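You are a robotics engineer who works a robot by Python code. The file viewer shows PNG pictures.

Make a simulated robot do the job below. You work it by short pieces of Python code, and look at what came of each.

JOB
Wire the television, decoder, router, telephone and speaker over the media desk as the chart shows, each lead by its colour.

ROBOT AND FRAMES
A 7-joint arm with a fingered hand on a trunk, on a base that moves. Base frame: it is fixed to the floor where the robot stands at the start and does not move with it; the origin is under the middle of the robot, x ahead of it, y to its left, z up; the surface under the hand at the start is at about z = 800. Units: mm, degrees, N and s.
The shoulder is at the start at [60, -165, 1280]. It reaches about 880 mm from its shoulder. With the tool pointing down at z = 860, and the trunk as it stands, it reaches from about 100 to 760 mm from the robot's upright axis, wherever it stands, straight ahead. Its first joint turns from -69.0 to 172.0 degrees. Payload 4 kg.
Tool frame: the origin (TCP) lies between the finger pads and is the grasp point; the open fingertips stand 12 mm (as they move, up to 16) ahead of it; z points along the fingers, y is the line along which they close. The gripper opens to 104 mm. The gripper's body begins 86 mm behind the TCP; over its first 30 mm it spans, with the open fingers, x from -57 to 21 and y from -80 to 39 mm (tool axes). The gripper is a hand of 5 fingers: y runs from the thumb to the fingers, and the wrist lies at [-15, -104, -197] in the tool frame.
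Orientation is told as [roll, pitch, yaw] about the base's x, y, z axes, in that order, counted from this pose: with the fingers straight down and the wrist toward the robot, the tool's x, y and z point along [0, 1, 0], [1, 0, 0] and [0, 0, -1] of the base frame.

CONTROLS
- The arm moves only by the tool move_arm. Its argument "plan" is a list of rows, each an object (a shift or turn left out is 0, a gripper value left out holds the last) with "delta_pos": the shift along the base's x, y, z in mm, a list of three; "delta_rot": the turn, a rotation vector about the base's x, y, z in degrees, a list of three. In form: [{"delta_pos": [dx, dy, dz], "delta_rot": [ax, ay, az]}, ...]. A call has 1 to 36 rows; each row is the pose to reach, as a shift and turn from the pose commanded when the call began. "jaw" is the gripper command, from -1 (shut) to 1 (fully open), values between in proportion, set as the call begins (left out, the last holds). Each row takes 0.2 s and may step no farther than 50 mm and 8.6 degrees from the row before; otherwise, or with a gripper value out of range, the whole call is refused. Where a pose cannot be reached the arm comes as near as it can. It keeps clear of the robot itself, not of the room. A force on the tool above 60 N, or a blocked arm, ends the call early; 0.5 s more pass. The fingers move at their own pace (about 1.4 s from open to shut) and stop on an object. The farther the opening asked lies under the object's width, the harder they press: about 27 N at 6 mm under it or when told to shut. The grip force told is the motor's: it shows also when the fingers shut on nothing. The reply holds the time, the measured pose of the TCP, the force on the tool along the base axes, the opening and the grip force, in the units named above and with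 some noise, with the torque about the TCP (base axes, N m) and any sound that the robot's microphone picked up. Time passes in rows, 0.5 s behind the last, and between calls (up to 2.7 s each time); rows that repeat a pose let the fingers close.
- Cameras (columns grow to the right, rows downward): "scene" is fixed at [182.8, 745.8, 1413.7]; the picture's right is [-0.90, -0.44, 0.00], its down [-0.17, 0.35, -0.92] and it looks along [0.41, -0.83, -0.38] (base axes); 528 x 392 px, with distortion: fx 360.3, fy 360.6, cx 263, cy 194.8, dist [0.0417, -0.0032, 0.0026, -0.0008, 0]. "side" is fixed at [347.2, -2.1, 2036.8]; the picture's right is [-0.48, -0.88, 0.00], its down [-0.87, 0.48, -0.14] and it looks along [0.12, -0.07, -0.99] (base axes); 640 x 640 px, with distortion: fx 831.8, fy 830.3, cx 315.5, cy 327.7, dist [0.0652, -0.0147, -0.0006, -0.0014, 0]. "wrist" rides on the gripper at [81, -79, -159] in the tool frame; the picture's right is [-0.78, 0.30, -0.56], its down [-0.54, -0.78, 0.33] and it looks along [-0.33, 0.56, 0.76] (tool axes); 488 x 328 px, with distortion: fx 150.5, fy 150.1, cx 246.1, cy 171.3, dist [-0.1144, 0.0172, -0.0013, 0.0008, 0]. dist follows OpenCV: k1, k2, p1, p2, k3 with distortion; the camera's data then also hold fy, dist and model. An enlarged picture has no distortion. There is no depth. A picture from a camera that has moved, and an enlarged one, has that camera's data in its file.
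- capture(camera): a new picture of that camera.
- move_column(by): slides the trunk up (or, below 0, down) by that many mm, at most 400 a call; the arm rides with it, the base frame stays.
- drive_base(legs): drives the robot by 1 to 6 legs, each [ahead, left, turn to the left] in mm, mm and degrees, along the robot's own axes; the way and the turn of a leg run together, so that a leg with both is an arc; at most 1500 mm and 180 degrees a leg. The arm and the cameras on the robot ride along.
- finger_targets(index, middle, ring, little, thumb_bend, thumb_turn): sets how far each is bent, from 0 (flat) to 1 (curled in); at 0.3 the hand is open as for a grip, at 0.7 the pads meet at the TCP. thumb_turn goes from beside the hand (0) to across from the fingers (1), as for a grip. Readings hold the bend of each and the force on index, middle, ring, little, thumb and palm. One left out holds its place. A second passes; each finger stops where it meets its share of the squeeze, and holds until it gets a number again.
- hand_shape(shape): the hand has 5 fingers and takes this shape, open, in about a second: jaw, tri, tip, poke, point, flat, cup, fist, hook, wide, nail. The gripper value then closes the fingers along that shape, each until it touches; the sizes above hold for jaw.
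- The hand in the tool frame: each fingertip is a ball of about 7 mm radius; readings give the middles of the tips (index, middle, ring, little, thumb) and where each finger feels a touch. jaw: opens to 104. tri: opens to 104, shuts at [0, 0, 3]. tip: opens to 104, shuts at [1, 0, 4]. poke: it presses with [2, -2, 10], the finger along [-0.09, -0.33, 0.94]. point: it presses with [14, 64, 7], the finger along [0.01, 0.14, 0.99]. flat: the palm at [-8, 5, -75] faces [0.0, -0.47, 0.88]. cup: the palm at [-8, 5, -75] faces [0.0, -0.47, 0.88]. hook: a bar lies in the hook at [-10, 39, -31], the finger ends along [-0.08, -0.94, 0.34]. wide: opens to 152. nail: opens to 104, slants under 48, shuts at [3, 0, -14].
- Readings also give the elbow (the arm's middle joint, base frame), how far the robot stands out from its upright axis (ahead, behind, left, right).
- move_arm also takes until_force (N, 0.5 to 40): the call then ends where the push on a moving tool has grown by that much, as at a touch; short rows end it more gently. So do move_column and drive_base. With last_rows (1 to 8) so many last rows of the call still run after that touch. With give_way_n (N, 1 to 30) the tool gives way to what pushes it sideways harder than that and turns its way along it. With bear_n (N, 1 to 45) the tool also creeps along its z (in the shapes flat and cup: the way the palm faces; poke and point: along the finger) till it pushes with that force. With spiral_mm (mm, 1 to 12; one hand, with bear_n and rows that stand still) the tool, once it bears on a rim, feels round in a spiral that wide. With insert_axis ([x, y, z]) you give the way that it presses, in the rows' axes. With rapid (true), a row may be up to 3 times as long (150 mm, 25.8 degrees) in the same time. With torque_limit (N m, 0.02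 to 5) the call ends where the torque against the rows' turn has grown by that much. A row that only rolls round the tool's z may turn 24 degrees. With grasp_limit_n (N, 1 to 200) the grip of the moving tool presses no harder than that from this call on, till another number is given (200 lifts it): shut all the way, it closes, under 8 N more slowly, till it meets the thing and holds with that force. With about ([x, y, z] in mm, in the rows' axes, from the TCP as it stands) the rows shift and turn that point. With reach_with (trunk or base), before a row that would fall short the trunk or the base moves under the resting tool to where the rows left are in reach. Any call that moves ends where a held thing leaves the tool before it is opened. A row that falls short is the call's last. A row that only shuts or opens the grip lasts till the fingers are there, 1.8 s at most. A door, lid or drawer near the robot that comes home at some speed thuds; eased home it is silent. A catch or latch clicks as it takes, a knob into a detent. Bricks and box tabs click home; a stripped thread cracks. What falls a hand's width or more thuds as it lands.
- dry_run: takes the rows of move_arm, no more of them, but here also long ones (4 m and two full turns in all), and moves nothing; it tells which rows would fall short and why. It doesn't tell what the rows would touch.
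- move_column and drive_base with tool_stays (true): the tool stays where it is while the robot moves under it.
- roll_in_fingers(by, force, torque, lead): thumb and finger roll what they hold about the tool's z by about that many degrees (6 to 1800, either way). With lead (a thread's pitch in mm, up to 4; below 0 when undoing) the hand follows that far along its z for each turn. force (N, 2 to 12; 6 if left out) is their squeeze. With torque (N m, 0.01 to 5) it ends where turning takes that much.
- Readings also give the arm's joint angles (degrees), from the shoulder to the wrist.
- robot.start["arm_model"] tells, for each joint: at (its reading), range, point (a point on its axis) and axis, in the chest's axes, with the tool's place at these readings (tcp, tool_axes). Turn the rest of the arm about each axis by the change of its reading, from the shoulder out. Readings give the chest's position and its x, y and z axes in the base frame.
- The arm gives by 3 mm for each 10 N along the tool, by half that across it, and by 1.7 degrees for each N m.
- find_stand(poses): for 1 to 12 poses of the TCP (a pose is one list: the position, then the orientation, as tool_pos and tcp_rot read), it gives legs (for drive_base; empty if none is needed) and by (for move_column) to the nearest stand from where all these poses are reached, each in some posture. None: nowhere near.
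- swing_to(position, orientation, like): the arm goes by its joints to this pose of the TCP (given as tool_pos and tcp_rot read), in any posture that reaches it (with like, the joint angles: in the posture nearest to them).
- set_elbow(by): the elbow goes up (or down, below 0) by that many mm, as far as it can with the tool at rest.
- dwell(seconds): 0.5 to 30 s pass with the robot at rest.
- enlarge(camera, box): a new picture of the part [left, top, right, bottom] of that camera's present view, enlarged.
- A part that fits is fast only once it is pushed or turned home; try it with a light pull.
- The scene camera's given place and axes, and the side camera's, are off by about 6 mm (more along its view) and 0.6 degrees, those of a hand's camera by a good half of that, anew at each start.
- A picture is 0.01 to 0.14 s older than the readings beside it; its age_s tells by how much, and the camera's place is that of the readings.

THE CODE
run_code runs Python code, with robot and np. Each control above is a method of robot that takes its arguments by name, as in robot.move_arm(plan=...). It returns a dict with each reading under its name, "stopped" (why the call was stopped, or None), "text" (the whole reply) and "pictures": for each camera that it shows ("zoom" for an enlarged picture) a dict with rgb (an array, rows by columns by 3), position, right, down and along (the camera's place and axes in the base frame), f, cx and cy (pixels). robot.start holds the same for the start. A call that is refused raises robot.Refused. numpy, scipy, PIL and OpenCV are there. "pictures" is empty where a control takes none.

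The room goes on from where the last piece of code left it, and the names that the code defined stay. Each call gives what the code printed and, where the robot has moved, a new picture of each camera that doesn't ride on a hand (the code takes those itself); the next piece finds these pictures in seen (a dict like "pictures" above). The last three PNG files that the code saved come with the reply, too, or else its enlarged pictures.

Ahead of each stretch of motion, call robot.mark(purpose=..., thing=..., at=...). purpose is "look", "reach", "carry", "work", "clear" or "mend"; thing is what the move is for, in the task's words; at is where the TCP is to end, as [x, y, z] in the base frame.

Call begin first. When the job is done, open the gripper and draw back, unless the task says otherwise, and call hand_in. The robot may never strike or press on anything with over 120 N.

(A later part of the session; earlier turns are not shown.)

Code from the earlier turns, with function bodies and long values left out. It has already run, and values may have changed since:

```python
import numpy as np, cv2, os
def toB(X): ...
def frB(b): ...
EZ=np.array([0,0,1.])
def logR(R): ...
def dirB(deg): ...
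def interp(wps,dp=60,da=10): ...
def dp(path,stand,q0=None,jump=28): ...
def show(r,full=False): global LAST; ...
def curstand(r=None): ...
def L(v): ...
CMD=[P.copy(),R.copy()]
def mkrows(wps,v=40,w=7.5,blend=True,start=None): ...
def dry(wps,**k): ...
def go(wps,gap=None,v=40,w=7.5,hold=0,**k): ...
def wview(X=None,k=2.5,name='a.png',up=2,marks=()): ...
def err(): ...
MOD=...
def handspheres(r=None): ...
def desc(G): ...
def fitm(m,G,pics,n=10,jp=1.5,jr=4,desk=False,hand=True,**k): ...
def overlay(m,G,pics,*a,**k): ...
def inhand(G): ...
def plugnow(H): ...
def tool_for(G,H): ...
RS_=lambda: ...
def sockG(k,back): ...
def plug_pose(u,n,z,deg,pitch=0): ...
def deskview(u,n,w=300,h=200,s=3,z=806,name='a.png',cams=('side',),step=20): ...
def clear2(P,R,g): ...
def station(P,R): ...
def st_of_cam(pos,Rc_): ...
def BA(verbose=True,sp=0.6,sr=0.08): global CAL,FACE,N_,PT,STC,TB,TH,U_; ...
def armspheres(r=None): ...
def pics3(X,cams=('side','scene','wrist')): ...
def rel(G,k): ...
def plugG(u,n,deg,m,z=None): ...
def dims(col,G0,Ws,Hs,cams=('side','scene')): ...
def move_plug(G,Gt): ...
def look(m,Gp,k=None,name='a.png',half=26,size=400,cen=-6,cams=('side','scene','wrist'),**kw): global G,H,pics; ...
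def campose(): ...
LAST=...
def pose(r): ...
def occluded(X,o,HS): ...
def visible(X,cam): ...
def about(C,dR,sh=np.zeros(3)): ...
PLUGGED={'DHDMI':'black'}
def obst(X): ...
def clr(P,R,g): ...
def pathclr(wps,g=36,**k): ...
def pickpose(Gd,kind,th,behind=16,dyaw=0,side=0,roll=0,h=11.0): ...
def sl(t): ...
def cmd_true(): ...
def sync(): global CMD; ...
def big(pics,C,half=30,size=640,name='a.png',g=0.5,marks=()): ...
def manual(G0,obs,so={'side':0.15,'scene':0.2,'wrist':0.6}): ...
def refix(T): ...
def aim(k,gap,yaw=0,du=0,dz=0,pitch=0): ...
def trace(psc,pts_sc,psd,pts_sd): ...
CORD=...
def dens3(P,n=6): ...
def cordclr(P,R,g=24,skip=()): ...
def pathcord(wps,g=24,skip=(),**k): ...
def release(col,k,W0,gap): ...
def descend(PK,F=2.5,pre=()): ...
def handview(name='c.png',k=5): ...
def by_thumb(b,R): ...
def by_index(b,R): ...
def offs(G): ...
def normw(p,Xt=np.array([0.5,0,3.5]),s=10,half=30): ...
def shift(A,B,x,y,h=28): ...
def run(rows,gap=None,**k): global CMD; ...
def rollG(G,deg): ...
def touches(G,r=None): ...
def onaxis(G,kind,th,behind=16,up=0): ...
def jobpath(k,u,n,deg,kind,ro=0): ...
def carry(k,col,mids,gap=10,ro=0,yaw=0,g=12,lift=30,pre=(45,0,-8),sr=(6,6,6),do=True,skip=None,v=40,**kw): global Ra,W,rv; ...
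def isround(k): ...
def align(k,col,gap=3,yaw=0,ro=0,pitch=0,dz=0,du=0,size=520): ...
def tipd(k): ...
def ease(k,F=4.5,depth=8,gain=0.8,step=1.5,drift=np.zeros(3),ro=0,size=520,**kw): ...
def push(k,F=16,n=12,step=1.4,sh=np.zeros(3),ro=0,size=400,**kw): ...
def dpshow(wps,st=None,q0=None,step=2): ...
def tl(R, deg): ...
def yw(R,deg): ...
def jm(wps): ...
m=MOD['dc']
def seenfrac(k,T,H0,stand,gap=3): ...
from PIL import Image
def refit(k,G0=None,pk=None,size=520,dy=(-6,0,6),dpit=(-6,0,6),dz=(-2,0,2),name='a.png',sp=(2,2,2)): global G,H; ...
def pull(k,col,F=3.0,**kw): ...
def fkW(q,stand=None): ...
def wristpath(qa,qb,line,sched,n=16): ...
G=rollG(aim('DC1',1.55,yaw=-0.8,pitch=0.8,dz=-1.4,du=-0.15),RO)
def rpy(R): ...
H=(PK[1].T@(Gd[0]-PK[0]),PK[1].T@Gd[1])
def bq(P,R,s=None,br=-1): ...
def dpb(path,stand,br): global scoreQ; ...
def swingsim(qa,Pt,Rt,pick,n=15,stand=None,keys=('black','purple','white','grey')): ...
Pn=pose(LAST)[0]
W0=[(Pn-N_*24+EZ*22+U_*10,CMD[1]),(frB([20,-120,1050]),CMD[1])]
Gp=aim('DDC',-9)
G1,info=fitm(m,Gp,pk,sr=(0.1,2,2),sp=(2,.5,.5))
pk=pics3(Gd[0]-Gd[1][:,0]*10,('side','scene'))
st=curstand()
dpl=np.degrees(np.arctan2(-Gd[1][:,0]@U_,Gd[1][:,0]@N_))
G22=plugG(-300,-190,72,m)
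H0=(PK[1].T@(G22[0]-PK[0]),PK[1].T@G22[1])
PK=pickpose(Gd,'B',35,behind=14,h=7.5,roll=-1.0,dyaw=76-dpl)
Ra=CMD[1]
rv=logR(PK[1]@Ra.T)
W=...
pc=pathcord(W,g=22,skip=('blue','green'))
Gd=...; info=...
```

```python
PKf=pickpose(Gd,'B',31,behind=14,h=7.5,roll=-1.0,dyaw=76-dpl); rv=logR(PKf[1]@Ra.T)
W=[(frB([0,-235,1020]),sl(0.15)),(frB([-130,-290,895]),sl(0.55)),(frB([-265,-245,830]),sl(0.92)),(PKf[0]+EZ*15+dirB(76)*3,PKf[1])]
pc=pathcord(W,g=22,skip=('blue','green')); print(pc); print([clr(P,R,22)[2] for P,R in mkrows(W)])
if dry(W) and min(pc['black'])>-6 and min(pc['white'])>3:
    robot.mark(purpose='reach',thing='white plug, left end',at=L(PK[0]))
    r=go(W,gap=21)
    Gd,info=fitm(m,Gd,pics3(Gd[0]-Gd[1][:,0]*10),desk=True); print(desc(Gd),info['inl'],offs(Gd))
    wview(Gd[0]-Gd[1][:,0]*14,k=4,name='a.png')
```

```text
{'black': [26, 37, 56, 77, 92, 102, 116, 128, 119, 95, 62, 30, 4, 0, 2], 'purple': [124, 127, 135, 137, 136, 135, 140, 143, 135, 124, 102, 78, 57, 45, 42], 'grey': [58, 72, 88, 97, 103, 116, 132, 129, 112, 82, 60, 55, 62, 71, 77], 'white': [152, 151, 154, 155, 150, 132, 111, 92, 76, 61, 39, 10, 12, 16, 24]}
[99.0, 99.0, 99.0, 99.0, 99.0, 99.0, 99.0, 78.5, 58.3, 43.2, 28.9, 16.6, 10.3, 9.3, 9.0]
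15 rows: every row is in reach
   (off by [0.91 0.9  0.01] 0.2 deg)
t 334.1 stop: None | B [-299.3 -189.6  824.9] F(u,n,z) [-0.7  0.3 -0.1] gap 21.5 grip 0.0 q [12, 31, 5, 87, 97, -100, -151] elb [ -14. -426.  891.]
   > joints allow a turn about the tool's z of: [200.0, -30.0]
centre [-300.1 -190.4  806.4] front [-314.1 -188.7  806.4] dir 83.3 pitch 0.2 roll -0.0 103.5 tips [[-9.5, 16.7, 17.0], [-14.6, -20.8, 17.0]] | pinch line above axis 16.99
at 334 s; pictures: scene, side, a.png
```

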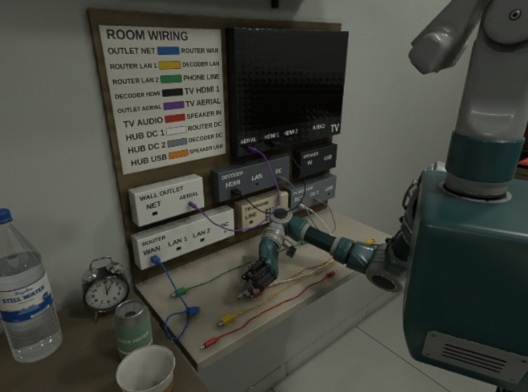

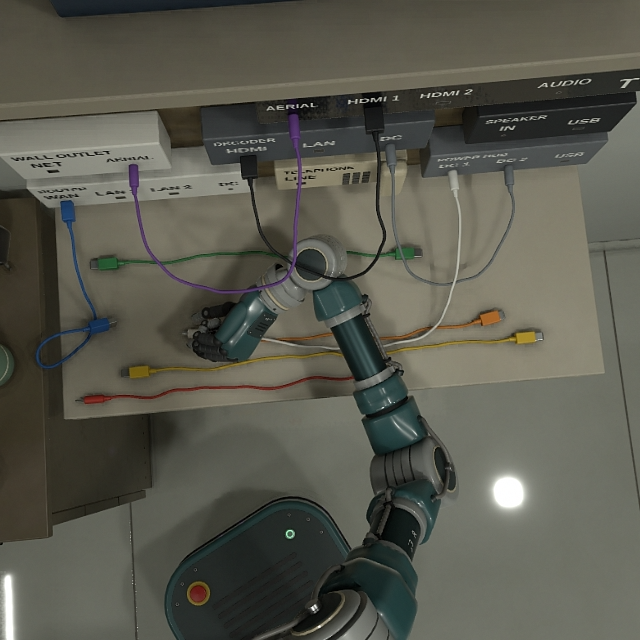

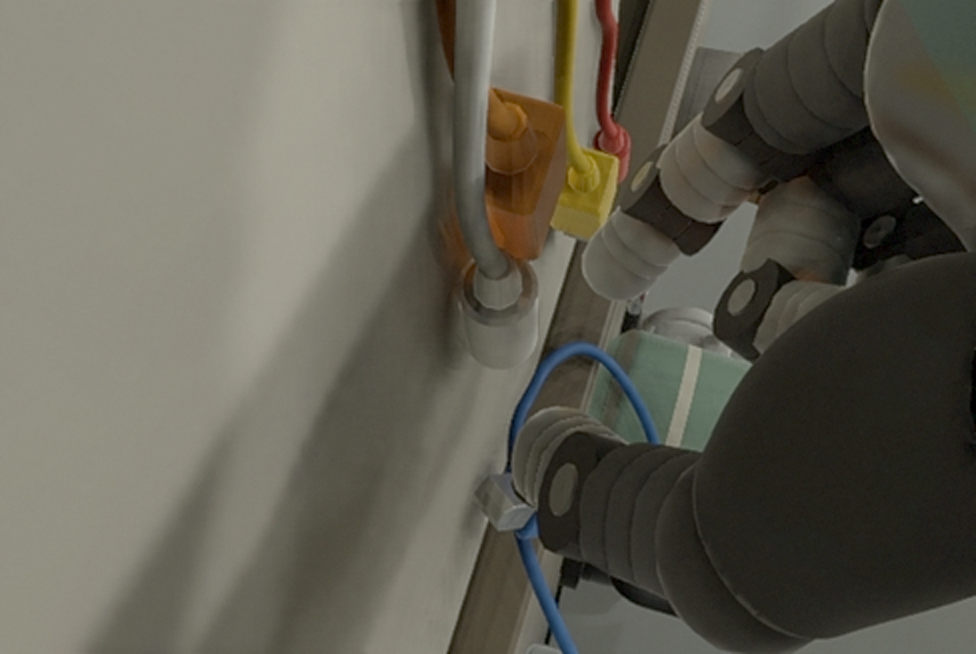

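```python
PKd=(PK[0]+dirB(76)*1.5,PK[1])
r=descend(PKd,F=3); print(offs(Gd))
Gd,info=fitm(m,Gd,pics3(Gd[0]-Gd[1][:,0]*10),desk=True); print(desc(Gd),info['inl'],offs(Gd))
wview(Gd[0]-Gd[1][:,0]*14,k=5,name='a.png')
```

```text
(off by [0.35 0.56 1.41] 0.5 deg)
t 334.7 stop: None | B [-299.1 -190.5  815. ] F(u,n,z) [-0.2  1.   0.3] gap 21.5 grip 0.1 q [13, 31, 3, 86, 95, -100, -149] elb [ -13. -421.  892.]
   > joints allow a turn about the tool's z of: [190.0, -40.0]
   (resynced, off by 5.4 mm 0.5 deg)
t 336.6 stop: stopped in row 7: the force on the tool changed by as much as was asked; the commanded pose now lies on the row's line, as far along as the tool got | B [-298.8 -191.3  808.9] F(u,n,z) [0.7 0.3 1.3] gap 19.9 grip 0.1 q [13, 31, 3, 86, 95, -100, -150] elb [ -14. -425.  892.]
   > touch: [-, -, -, -, [2.6, -22.2, 12.5]]
   > joints allow a turn about the tool's z of: [190.0, -40.0]
   > stopped in row 7: the force on the tool changed by as much as was asked; the commanded pose now lies on the row's line, as far along as the tool got
[0.0, 0.1, 0.1, 0.1, 2.0, 0.0] [[-305.8, -206.8, 806.5], [-296.9, -172.1, 807.9]]
tips [[-10.3, 17.0, 0.1], [-15.1, -18.5, 1.5]] | pinch line above axis 0.78
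centre [-300.1 -190.4  806.5] front [-314.  -188.7  806.4] dir 83.3 pitch -0.1 roll -0.0 134.9 tips [[-10.3, 17.0, 0.0], [-15.1, -18.5, 1.4]] | pinch line above axis 0.69
at 337 s; pictures: scene, side, a.png
```

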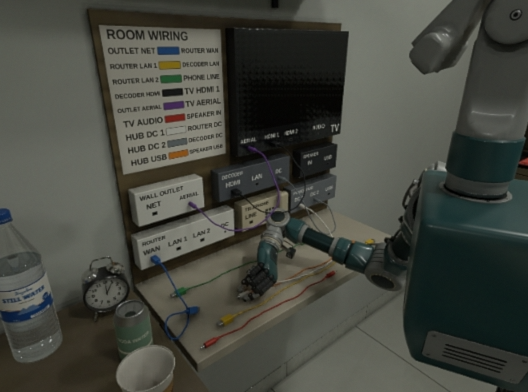

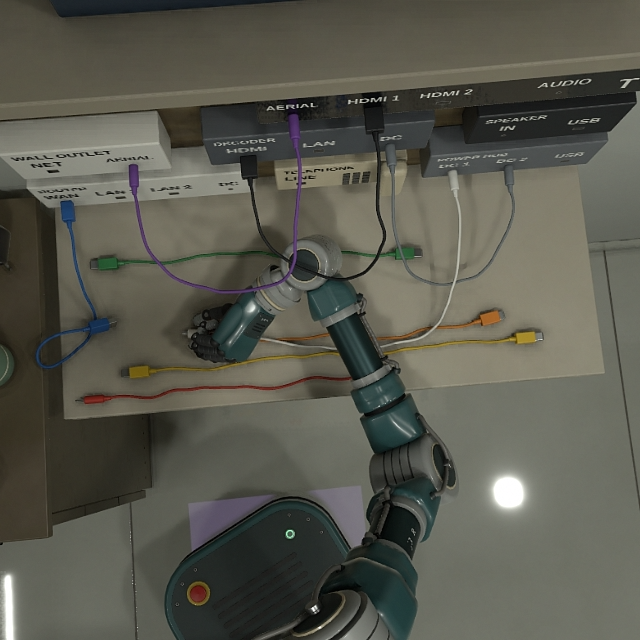

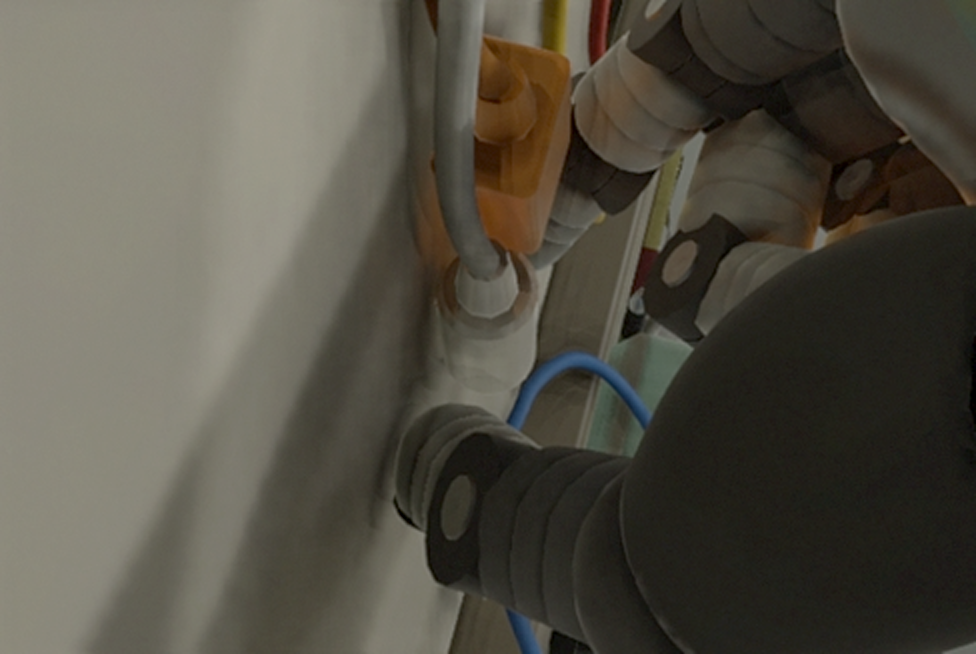

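```python
r=run([(CMD[0]-EZ*0.4-dirB(76)*2.5,CMD[1])]*5,gap=0,grasp_limit_n=9); print(r['finger forces'])
look(m,plugG(-300,-190.4,79,m),None,'b.png',sr=(0.1,5,5),sp=(2,2,1),size=400); print(offs(G),touches(G))
RO=40; mids=[((-275,-135,852),0.5)]
carry('RDC','white',mids,gap=6,ro=RO,lift=14,pre=(36,-4,-4),skip=('grey','blue','white'),v=42,do=False); print([clr(P,R,10)[2] for P,R in mkrows(W,v=42)])
```

```text
(off by [-0.28 -1.43  1.4 ] 0.5 deg)
t 338.1 stop: None | B [-297.3 -193.1  809.9] F(u,n,z) [-1.  -0.1  2.8] gap 7.7 grip 8.0 q [12, 31, 3, 86, 95, -100, -150] elb [ -10. -424.  893.]
   > mean force: [0.23, 0.76, 1.91]
   > touch: [[1.2, 7.6, 6.3], -, -, -, [1.5, -6.0, 3.3]]
   > joints allow a turn about the tool's z of: [190.0, -40.0]
[8.9, 0.0, 0.0, 0.0, 7.0, 0.0]
centre [-298.6 -190.8  806.3] front [-312.5 -189.1  806. ] dir 82.7 pitch -1.3 roll 0.1 {'sd': array([0.17, 0.19, 0.28, 0.1 , 0.57, 0.71]), 'inl': 96.1, 'n': 210, 'off': [[0.0, 0.1], [-0.0, -0.1], [-0.5, 0.1]], 'next': [95.8, 95.3, 84.2]}
tips [[-11.4, 11.9, 1.4], [-14.2, -10.2, 2.3]] | pinch line above axis 1.90 [[-10.2, 9.1, -0.8], [-14.5, -4.1, 0.3]]
turn 91 [78.1, 90.5, 95.5, 102.2, 109.3, 117.5, 120.2, 109.7, 97.8, 86.2, 74.9, 63.5, 46.0, 27.3, 15.4]
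{'black': [-5, 1, 7, 13, 20, 27, 31, 33, 33, 31, 24, 13, 3, -3, -1], 'purple': [38, 44, 47, 44, 41, 38, 34, 27, 23, 23, 28, 32, 35, 40, 46], 'green': [54, 61, 70, 73, 68, 63, 59, 55, 53, 52, 55, 59, 64, 69, 73]}
margin 20.4 [  1.  16.  24. 100.  83. -39. -98.]
15 rows: every row is in reach
[18.2, 13.1, 8.6, 5.0, 2.3, 0.7, 0.4, 2.2, 6.0, 11.1, 17.6, 25.4, 34.3, 40.4, 42.8]
at 338 s; pictures: scene, side, b.png
```

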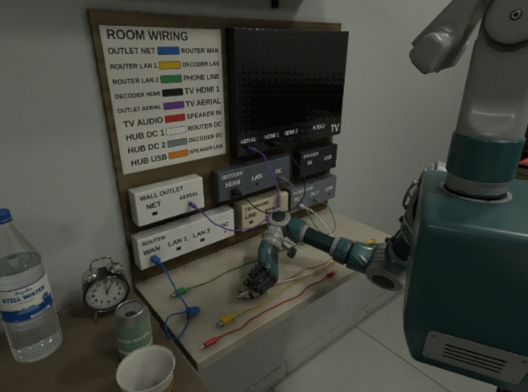

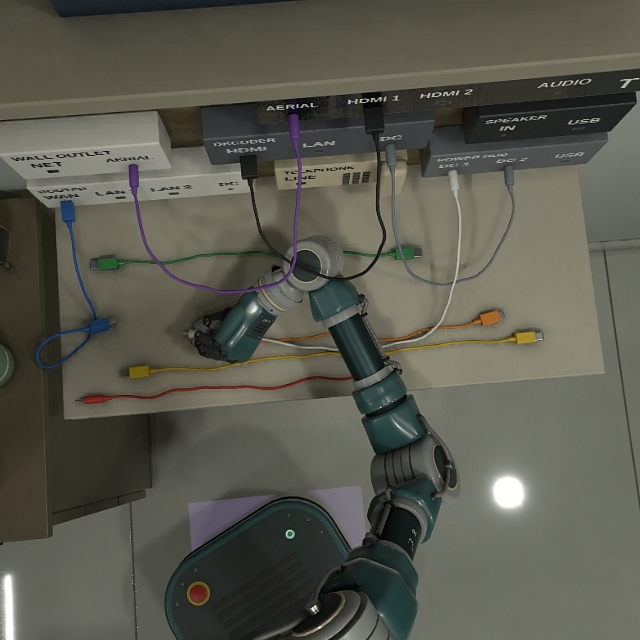

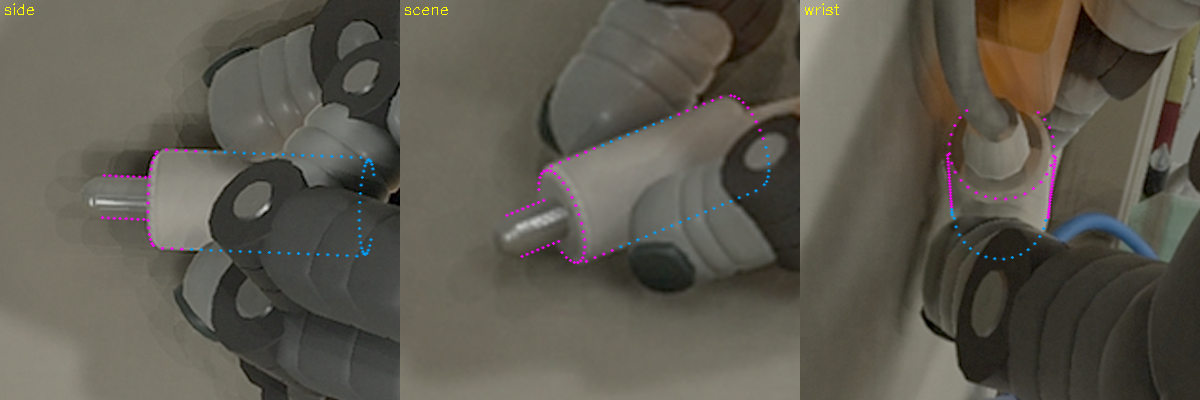

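```python
RO=43; mids=[((-277,-135,872),0.5)]
carry('RDC','white',mids,gap=7,ro=RO,lift=16,pre=(36,-4,-2),skip=('grey','blue','white'),v=42,sr=(0.1,8,8)); print([clr(P,R,10)[2] for P,R in W])
```

```text
turn 92 [76.2, 90.1, 93.4, 96.7, 102.8, 110.9, 116.4, 109.3, 98.0, 86.7, 75.4, 64.1, 46.8, 28.6, 16.4]
{'black': [-7, -2, 1, 4, 10, 14, 17, 20, 23, 23, 18, 10, 1, -1, 2], 'purple': [35, 39, 41, 34, 29, 24, 17, 11, 11, 16, 23, 29, 36, 41, 47], 'green': [55, 62, 72, 78, 75, 73, 71, 69, 65, 63, 63, 65, 65, 68, 71]}
margin 20.4 [   1.   16.   24.  100.   88.  -37. -100.]
15 rows: every row is in reach
   (off by [1.15 0.68 0.72] 0.2 deg)
t 341.5 stop: None | B [-226.8  -31.   894.5] F(u,n,z) [-0.6  0.3 -0.1] gap 6.6 grip 4.0 q [3, 12, 27, 100, 84, -42, -100] elb [ -72. -513.  842.]
   > touch: [[1.2, 5.9, 4.6], -, -, -, [0.8, -6.8, 4.5]]
   > joints allow a turn about the tool's z of: [50.0, -260.0]
[4.4, 0.0, 0.0, 0.1, 4.4, 0.0]
tip du -0.23 dn -5.71 dz 1.14 | yaw -0.6 pitch 1.3 roll 42.9 {'sd': array([0.23, 0.3 , 0.28, 0.1 , 0.53, 0.8 ]), 'inl': 92.3, 'n': 195, 'off': [[-0.0, 0.0], [0.0, -0.0], [-0.2, 0.0]], 'next': [91.7, 91.3, 91.2]}
tips [[-11.8, 10.8, 2.6], [-15.5, -11.5, 2.4]] | pinch line above axis 2.46 [[-12.4, 6.4, 1.3], [-13.8, -6.2, 1.4]]
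[19.5, 16.9, 35.6, 39.8]
at 341 s; pictures: scene, side, a.png
```

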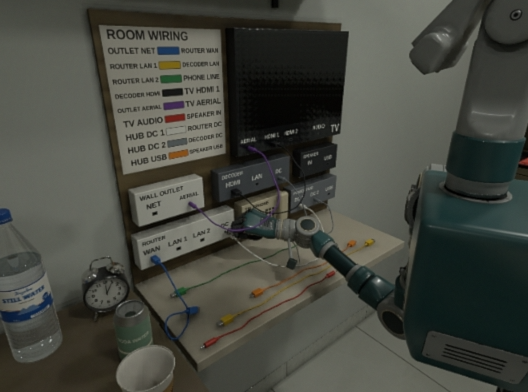

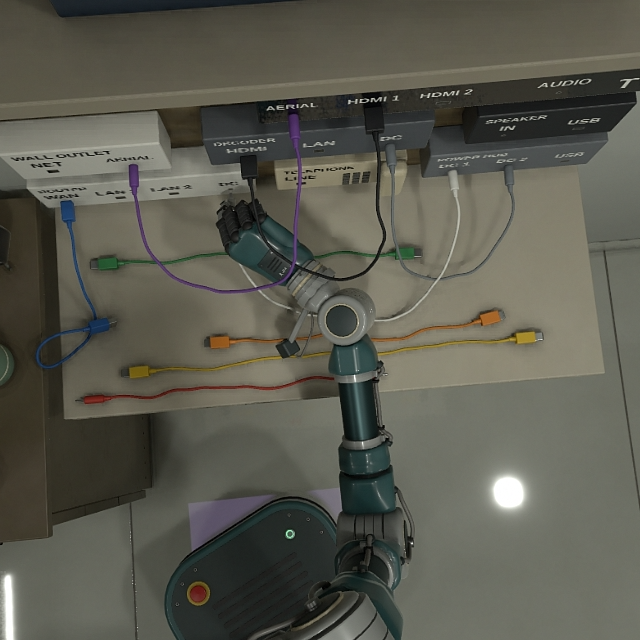

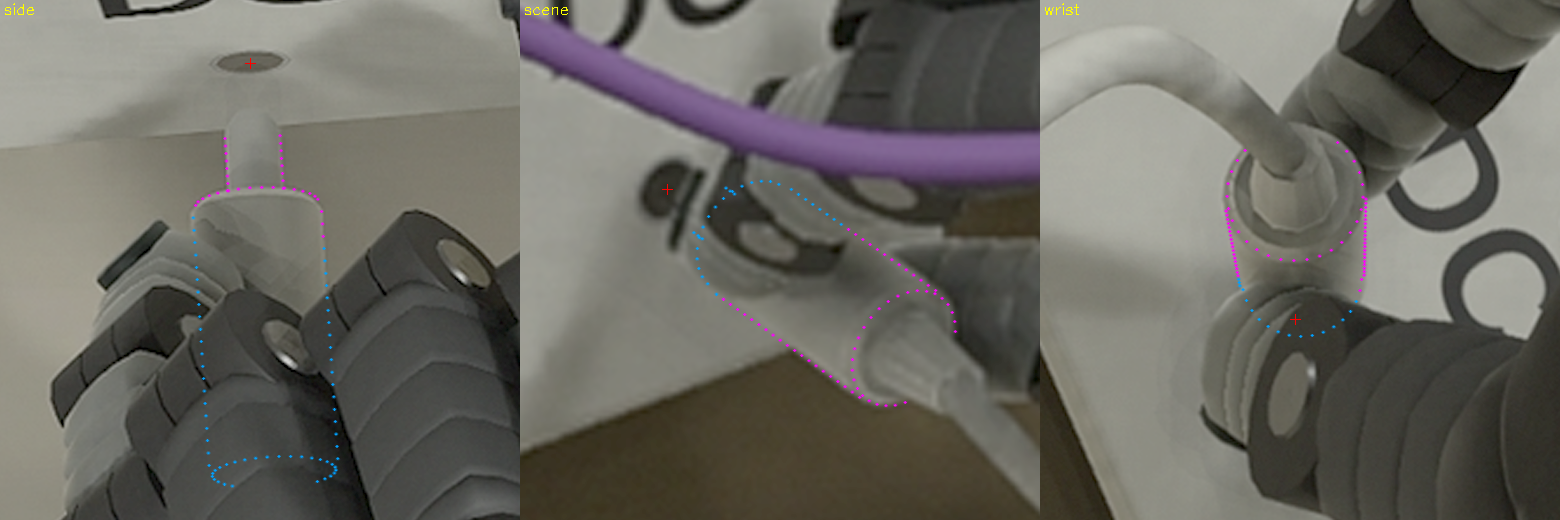

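```python
robot.mark(purpose='work',thing='white plug into router DC',at=L(CMD[0]+N_*15))
P,R=CMD; sh=-EZ*0.8+U_*0.2
r=run([(P+sh+N_*2.5,R),(P+sh+N_*4.6,R)]+[(P+sh+N_*(4.6+1.4*i),R) for i in range(1,8)],until_force=4.5,grasp_limit_n=12); print(r['finger forces'])
look(m,plugnow(H),'RDC','a.png',sr=(0.1,5,5),sp=(2,1.2,1.2),size=520); print(offs(G),touches(G))
```

```text
(resynced, off by 4.6 mm 0.2 deg)
t 343.7 stop: stopped in row 9: the force on the tool changed by as much as was asked; the commanded pose now lies on the row's line, as far along as the tool got | B [-227.8  -21.9  893.3] F(u,n,z) [ 0.3 -1.6 -0.9] gap 7.4 grip 11.9 q [4, 13, 27, 98, 84, -42, -101] elb [ -74. -505.  846.]
   > touch: [[1.4, 5.2, 4.8], -, -, -, [2.2, -5.9, 2.9]]
   > joints allow a turn about the tool's z of: [50.0, -260.0]
   > stopped in row 9: the force on the tool changed by as much as was asked; the commanded pose now lies on the row's line, as far along as the tool got
[10.6, 0.0, 0.0, 0.0, 9.8, 0.0]
tip du -0.33 dn 3.13 dz -0.33 | yaw -1.8 pitch -0.3 roll 42.9 {'sd': array([0.25, 0.39, 0.3 , 0.1 , 0.6 , 1.02]), 'inl': 73.4, 'n': 182, 'off': [[0.0, 0.0], [-0.0, 0.0], [0.3, 0.2]], 'next': [73.4, 73.1, 73.1]}
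tips [[-12.3, 10.6, 0.2], [-14.8, -11.4, 1.7]] | pinch line above axis 0.96 [[-12.3, 5.9, 0.4], [-15.4, -4.9, 0.6]]
at 344 s; pictures: scene, side, a.png
```

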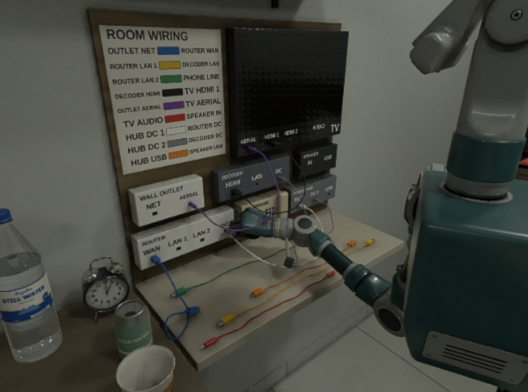

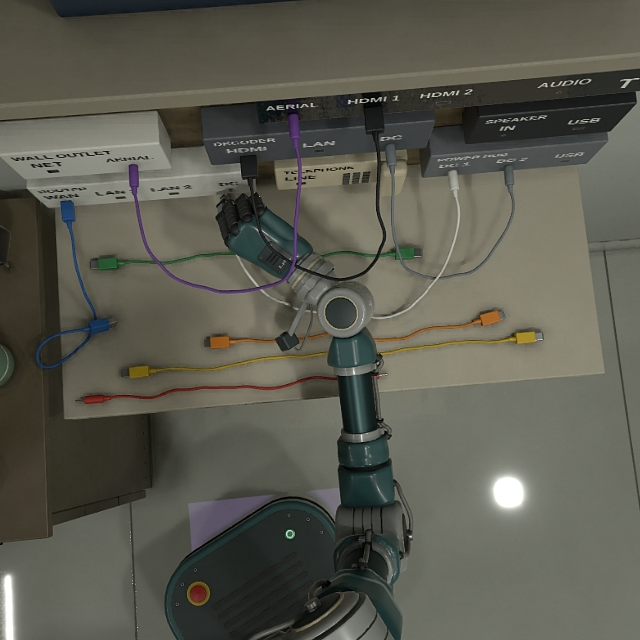

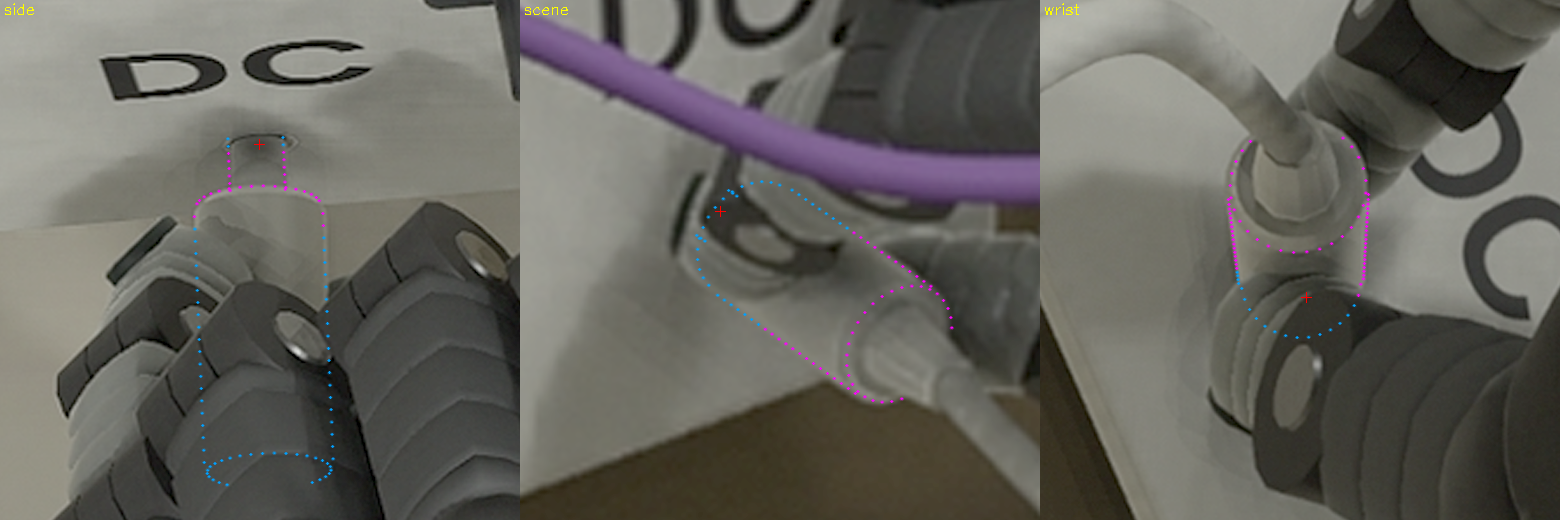

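```python
P,R=CMD; sh=U_*0.9+EZ*0.3
r=run([(P+sh*min(1,0.7*i)+N_*2.1*i,R) for i in range(1,8)],until_force=14,grasp_limit_n=19); print(r['finger forces'])
look(m,rollG(aim('RDC',-8.7),RO) if 'snap' in r['text'] else plugnow(H),'RDC','a.png',sr=(0.1,4,4),sp=(1.5,0.8,0.8),size=400); print(offs(G),touches(G))
```

```text
(off by [ 0.26 -6.48  1.32] 0.2 deg)
t 345.4 stop: None | B [-226.5  -13.7  894.6] F(u,n,z) [ -1.  -14.1  -0.7] gap 6.7 grip 19.1 q [6, 14, 26, 96, 85, -42, -101] elb [ -74. -492.  849.]
   > touch: [[0.9, 6.4, 3.1], -, -, -, [1.6, -6.9, 2.8]]
   > joints allow a turn about the tool's z of: [50.0, -260.0]
   > heard: snap
[18.8, 0.0, 0.0, 0.0, 19.9, 0.1]
tip du -0.20 dn 8.84 dz -0.14 | yaw 0.4 pitch -1.5 roll 43.0 {'sd': array([0.58, 0.59, 0.24, 0.1 , 0.46, 1.31]), 'inl': 81.2, 'n': 154, 'off': [[0.0, 0.0], [-0.0, 0.0], [0.3, 0.1]], 'next': [80.7, 80.6, 80.0]}
tips [[-11.0, 10.4, 2.6], [-13.3, -9.8, 2.3]] | pinch line above axis 2.43 [[-10.8, 7.4, 2.5], [-12.8, -5.7, 1.8]]
at 345 s; pictures: scene, side, a.png
```

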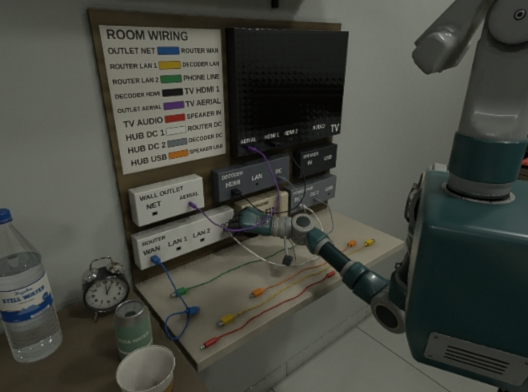

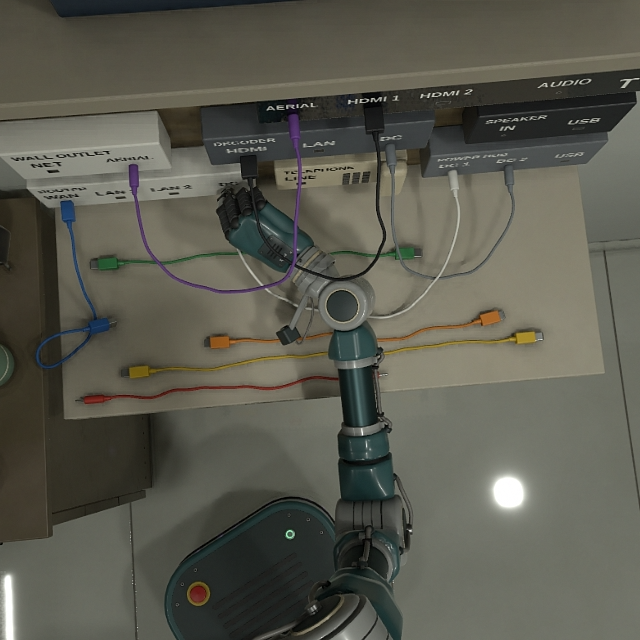

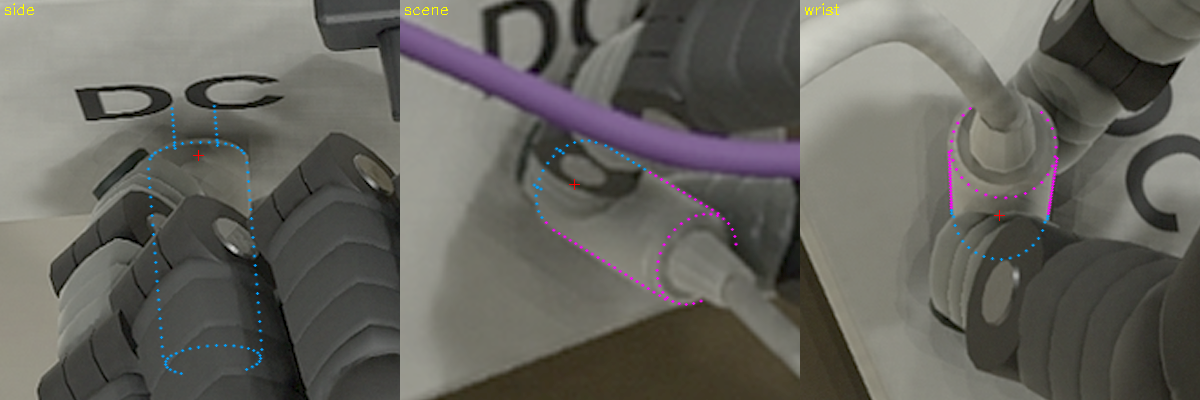

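```python
r=pull('RDC','white',grasp_limit_n=12); PLUGGED['RDC']='white'
Pn=pose(LAST)[0]; up=rollG(aim('RDC',0),RO)[1][:,2]
W0=[(Pn-N_*16+up*17,CMD[1]),(frB([-205,-130,903]),CMD[1])]
print(pathcord(W0,g=22,skip=('blue','grey','white','green')))
robot.mark(purpose='clear',thing='white plug in router DC',at=L(W0[-1][0]))
r=run([tuple(CMD)]*2+mkrows(W0,v=22),gap=24); sync()
Gp=aim('RDC',-9); pk=pics3(Gp[0],('side','scene')); G1,info=fitm(m,Gp,pk,sr=(0.1,2,2),sp=(2,.5,.5)); print(rel(G1,'RDC'),info); overlay(m,G1,pk,'b.png',half=26,size=400,cen=-10)
p=robot.enlarge(camera='scene',box=[190,170,350,300])['pictures']['zoom']; Image.fromarray(p['rgb']).save('c.png')
```

```text
(off by [ 0.57  1.69 -0.38] 0.4 deg)
t 347.1 stop: None | B [-226.2  -17.6  892.9] F(u,n,z) [-1.   6.8 -1.1] gap 6.7 grip 12.0 q [4, 13, 27, 98, 84, -42, -101] elb [ -74. -502.  846.]
   > touch: [[0.6, 6.8, 3.9], -, -, -, [-0.3, -6.5, 3.3]]
   > joints allow a turn about the tool's z of: [50.0, -260.0]
{'black': [-1, -17, 4, 16, 22], 'purple': [47, 29, 13, 13, 15]}
   (off by [-0.71 -1.79  1.  ] 0.2 deg)
t 351.7 stop: None | B [-205.7 -131.8  904. ] F(u,n,z) [ 0.4 -0.9  0.5] gap 21.8 grip 0.0 q [-17, 14, 28, 118, 89, -35, -97] elb [ -19. -609.  853.]
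   > joints allow a turn about the tool's z of: [50.0, -260.0]
tip du 0.04 dn 8.79 dz -0.06 | yaw 1.0 pitch -0.7 roll 0.0 {'sd': array([0.23, 0.2 , 0.31, 0.1 , 0.72, 0.57]), 'inl': 82.6, 'n': 191, 'off': [[0.0, 0.0], [0.0, -0.0]], 'next': [79.1, 78.7, 74.3]}
at 352 s; pictures: scene, side, b.png, c.png
```

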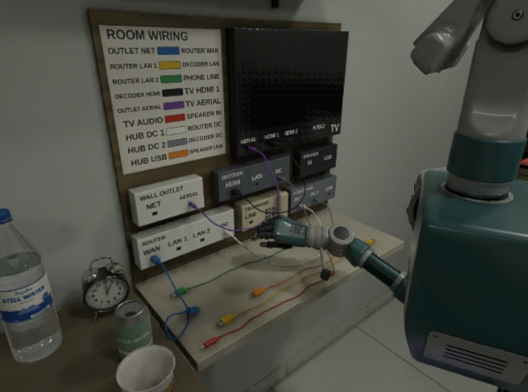

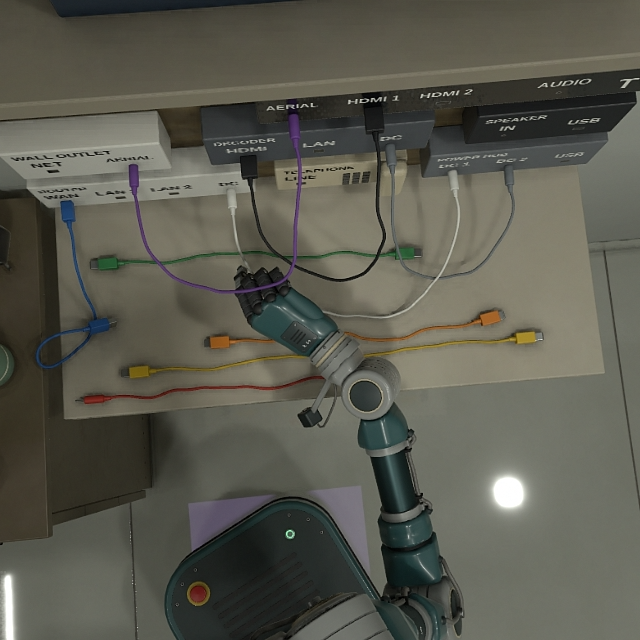

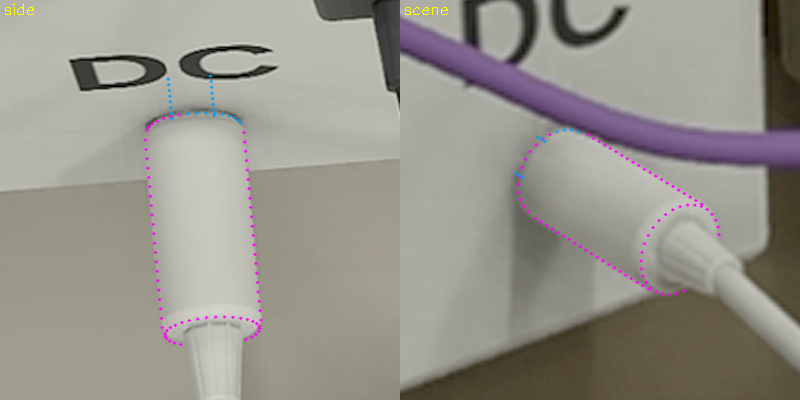

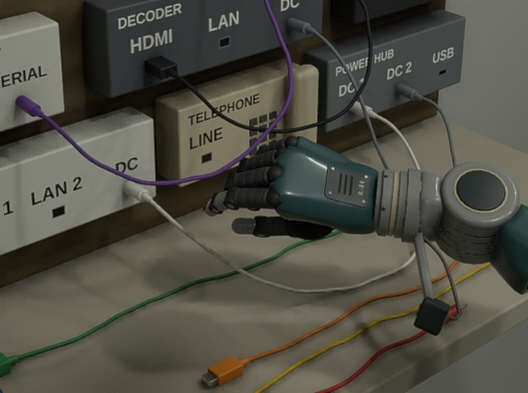

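```python
m=MOD['rj']; Gd=plugG(-426,-74,90,m); pk=pics3(Gd[0]-Gd[1][:,0]*10,('side','scene')); Gd,info=fitm(m,Gd,pk,desk=True,jp=2,jr=4,n=15); print(desc(Gd),info['inl']); overlay(m,Gd,pk,'a.png',half=30,size=300,cen=-10)
CORD['white']=np.array([[86,-40,889],[84,-90,880],[62,-150,858],[20,-195,830],[-50,-205,812],[-130,-190,822],[-195,-145,845],[-222,-90,875],[-229,-40,889.]])
J4={'greenL':('LAN2',-426,-74,90,'A'),'greenR':('LINE',15,-95,-90,'B'),'yellowL':('LAN1',-388,-239,90,'A'),'yellowL_B':('LAN1',-388,-239,90,'B'),'yellowR':('DLAN',10,-240,-90,'B'),'blue':('NET',-400,-180,-10,'B')}
PJ={k:interp(jobpath(*a),100,15) for k,a in J4.items()}; print(list(PJ))
for z in (1170,1240,1310,1380):
    s=(st[0],st[1],st[2],z); print(z,[round(float(dpb(p,s,-1)[0])) for p in PJ.values()])
for th in (48,53):
    PK=pickpose(Gd,'A',th,behind=16,h=9.5,roll=1.5); H0=(PK[1].T@(Gd[0]-PK[0]),PK[1].T@Gd[1]); T2=tool_for(aim('LAN2',-11.7),H0)
    print(th,clr(*PK,26),cordclr(*PK,skip=('grey','black','white')),clr(*T2,14),cordclr(*T2,skip=('grey','green')))
```

```text
centre [-425.4  -74.   806.5] front [-439.4  -73.9  806.4] dir 89.5 pitch -0.3 roll -0.4 177.9
['greenL', 'greenR', 'yellowL', 'yellowL_B', 'yellowR', 'blue']
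1170 [10, 19, 5, 22, 2, 20]
1240 [7, 27, 8, 12, 9, 27]
1310 [7, 37, 11, 1, 18, 35]
1380 [13, 46, 15, 1, 28, 43]
48 (32.1, 0, 10.7) {'purple': (-12, 13), 'blue': (34, 11), 'green': (8, 8)} (5.4, 2, 93.5) {'black': (84, 9), 'purple': (-16, 13), 'blue': (110, 10), 'white': (40, 3)}
53 (31.5, 0, 11.6) {'purple': (-16, 13), 'blue': (34, 10), 'green': (12, 6)} (5.7, 2, 95.2) {'black': (83, 9), 'purple': (-18, 13), 'blue': (111, 10), 'white': (41, 3)}
at 352 s; pictures: a.png
```

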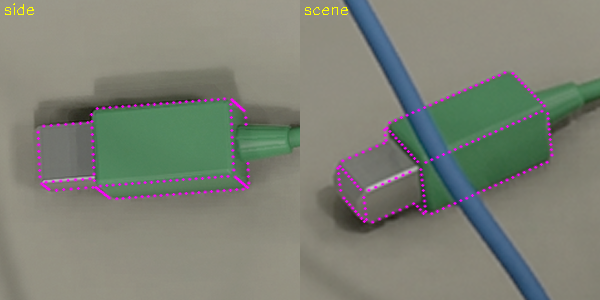

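```python
PK=pickpose(Gd,'A',52,behind=16.5,h=9.5,roll=1.5)
robot.mark(purpose='reach',thing='green plug, left end',at=L(PK[0]))
r=robot.move_column(by=205,tool_stays=True); show(r); sync(); st=curstand()
Ra=CMD[1]; rv=logR(PK[1]@Ra.T); print(np.degrees(rv).round(),np.degrees(np.linalg.norm(rv)))
W=[(frB([-225,-235,895]),sl(0.25)),(frB([-340,-230,870]),sl(0.75)),(frB([-420,-150,835]),sl(0.98)),(PK[0]+EZ*17,PK[1])]
print(pathclr(W,g=26)); print(pathcord(W,g=26,skip=('grey','green'))); print([clr(P,R,22)[2] for P,R in mkrows(W)]); dpshow([tuple(CMD)]+W+[PK],step=2); dry(W)
```

```text
t 355.4 stop: None | B [-205.5 -131.7  904.2] F(u,n,z) [-0.3  1.3  0.3] gap 21.8 grip 0.1 q [-9, 1, 33, 81, 112, -52, -146] elb [-100. -601. 1036.]
[ 71.  58. -31.] 96.64907856545285
[84.0, 111.7, 139.7, 160.9, 164.7, 165.0, 166.6, 162.9, 161.0, 160.3, 153.9, 133.5, 107.5, 75.2, 49.7, 40.8, 29.6]
{'black': [32, 53, 76, 96, 103, 107, 108, 111, 116, 123, 129, 133, 140, 131, 110, 92, 86], 'purple': [19, 28, 45, 60, 62, 61, 58, 54, 53, 54, 51, 50, 48, 32, 6, -15, -24], 'blue': [237, 234, 233, 230, 217, 201, 185, 169, 153, 137, 115, 84, 50, 25, 21, 25, 28], 'white': [27, 40, 64, 86, 98, 105, 109, 107, 106, 109, 110, 102, 97, 95, 85, 80, 78]}
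[56.9, 71.4, 76.0, 74.5, 72.7, 71.0, 69.4, 68.0, 66.7, 65.5, 61.9, 54.4, 45.8, 36.6, 31.9, 29.6, 28.6]
margin 2.3
[-206. -132.  904.] [ -14.   12.   18.   80.  134.  -41. -157.] 15 best 42
[-219. -201.  898.] [ -27.   14.    9.   95.  150.  -24. -155.] 14 best 44
[-248. -234.  890.] [ -30.   14.    3.  102.  153.   -8. -145.] 11 best 42
[-294. -232.  880.] [-23.  28. -15. 104. 129.  16. -94.] 35 best 40
[-340. -230.  870.] [ 14.  50. -67. 103. 142.  45. -53.] 22 best 41
[-420. -150.  835.] [  59.   36. -118.   80.  162.   36.  -10.] 2 best 58
[-420.  -74.  812.] [  61.   28. -125.   57.  152.   21.   12.] 12 best 54
[-420.  -74.  812.] [  61.   28. -125.   57.  152.   21.   12.] 12 best 54
17 rows: every row is in reach
at 355 s; pictures: scene, side
```

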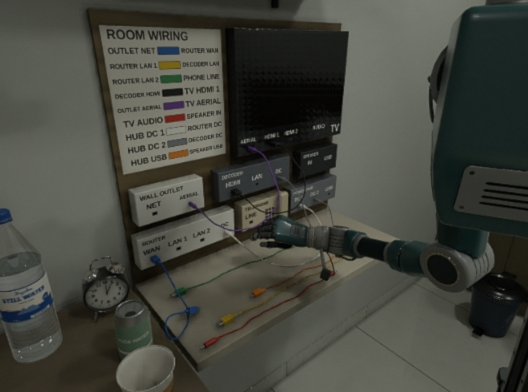

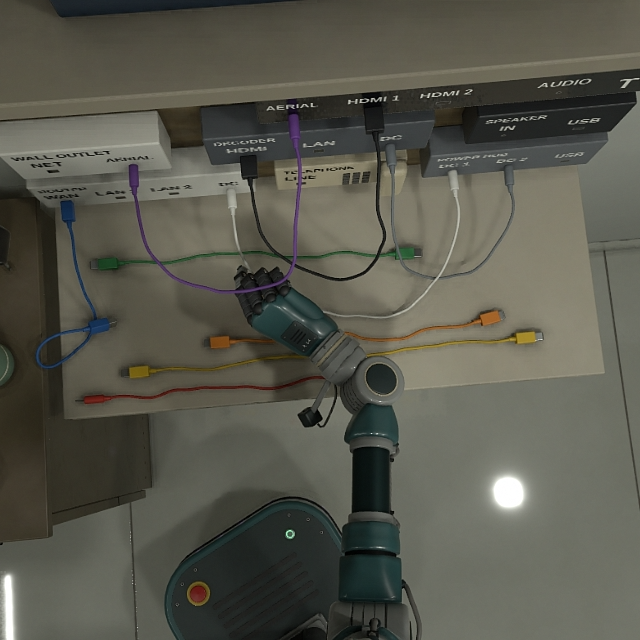

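```python
W=[(frB([-215,-235,910]),tl(Ra,-8))]
v,Q=dp(interp([tuple(CMD)]+W,60,12),st,np.radians(LAST['joint angles']),jump=12); qa=Q[-1]; print(v,qa.round(),pathcord(W,g=26,skip=('grey','green','blue')))
for b in ([-390,-215,860],[-350,-235,880]):
    for o in swingsim(qa,frB(b),PK[1],lambda Q:(Q[:,5]<-10)&(np.abs(Q[:,2]-5)<25),keys=('black','purple','white','blue')): print(b,o)
```

```text
-3.430194582264989 [ -31.    8.   16.  101.  124.  -31. -148.] {'black': [32, 55, 81, 99, 107], 'purple': [18, 25, 44, 61, 68], 'white': [29, 44, 64, 81, 88]}
[-390, -215, 860] ([-5, 21, -19, 97, 7, -36, 68], 33, 'clr', 144.2, 'low', 45.5, {'black': 107, 'purple': 61, 'white': 88, 'blue': 73}, [[-293, -260, 883], [-349, -281, 855], [-376, -259, 846]])
[-390, -215, 860] ([-7, 15, -13, 97, 10, -37, 58], 18, 'clr', 144.2, 'low', 45.8, {'black': 107, 'purple': 61, 'white': 88, 'blue': 73}, [[-287, -258, 883], [-344, -276, 856], [-374, -257, 847]])
[-350, -235, 880] ([-12, 27, -17, 105, 8, -37, 71], 39, 'clr', 158.1, 'low', 61.2, {'black': 107, 'purple': 49, 'white': 88, 'blue': 122}, [[-285, -263, 890], [-329, -289, 869], [-344, -273, 864]])
[-350, -235, 880] ([-13, 21, -12, 105, 12, -38, 60], 35, 'clr', 158.1, 'low', 62.0, {'black': 107, 'purple': 49, 'white': 88, 'blue': 122}, [[-280, -262, 891], [-325, -285, 871], [-343, -271, 865]])
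[-350, -235, 880] ([-14, 15, -6, 105, 16, -40, 50], 19, 'clr', 158.1, 'low', 63.2, {'black': 107, 'purple': 49, 'white': 88, 'blue': 122}, [[-276, -260, 892], [-322, -282, 873], [-343, -270, 868]])
at 355 s; pictures: none, as the robot has not moved
```

```python
if dry(W):
    r=go(W,gap=26)
    r=robot.swing_to(position=L(frB([-390,-215,860])),orientation=[float(x) for x in rpy(PK[1])],like=[-5,22,-17,97,8,-36,66]); show(r); sync()
    W=[(frB([-418,-150,832]),PK[1]),(PK[0]+EZ*15,PK[1])]
    if r['joint angles'][5]<0 and dry(W):
        r=go(W,v=30)
        Gd,info=fitm(m,Gd,pics3(Gd[0]-Gd[1][:,0]*10),desk=True); print(desc(Gd),info['inl'],offs(Gd))
        wview(Gd[0]-Gd[1][:,0]*14,k=2,name='a.png')
```

```text
5 rows: every row is in reach
   (off by [0.37 0.03 3.7 ] 0.5 deg)
t 357.5 stop: None | B [-214.6 -235.   913.7] F(u,n,z) [ 0.8  0.  -0.1] gap 23.4 grip 0.1 q [-29, 2, 21, 102, 115, -37, -143] elb [ -43. -704. 1072.]
   > joints allow a turn about the tool's z of: [20.0, -250.0]
t 362.7 stop: None | B [-391.5 -215.   859.4] F(u,n,z) [ 1.2 -0.7 -0.1] gap 23.4 grip 0.1 q [-5, 20, -18, 97, 7, -36, 66] elb [ -30. -538. 1052.]
6 rows: every row is in reach
t 364.6 stop: None | B [-420.6  -74.9  827.3] F(u,n,z) [-0.3 -0.5  0.6] gap 23.5 grip 0.0 q [21, 20, -28, 62, 24, -24, 58] elb [ -96. -417. 1080.]
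   > joints allow a turn about the tool's z of: [100.0, -20.0]
centre [-425.4  -72.7  806.4] front [-439.4  -72.7  806.4] dir 89.8 pitch -0.2 roll -0.8 233.1 tips [[-16.3, -18.1, 17.5], [-17.0, 23.2, 19.5]] | pinch line above axis 18.35
at 365 s; pictures: scene, side, a.png
```

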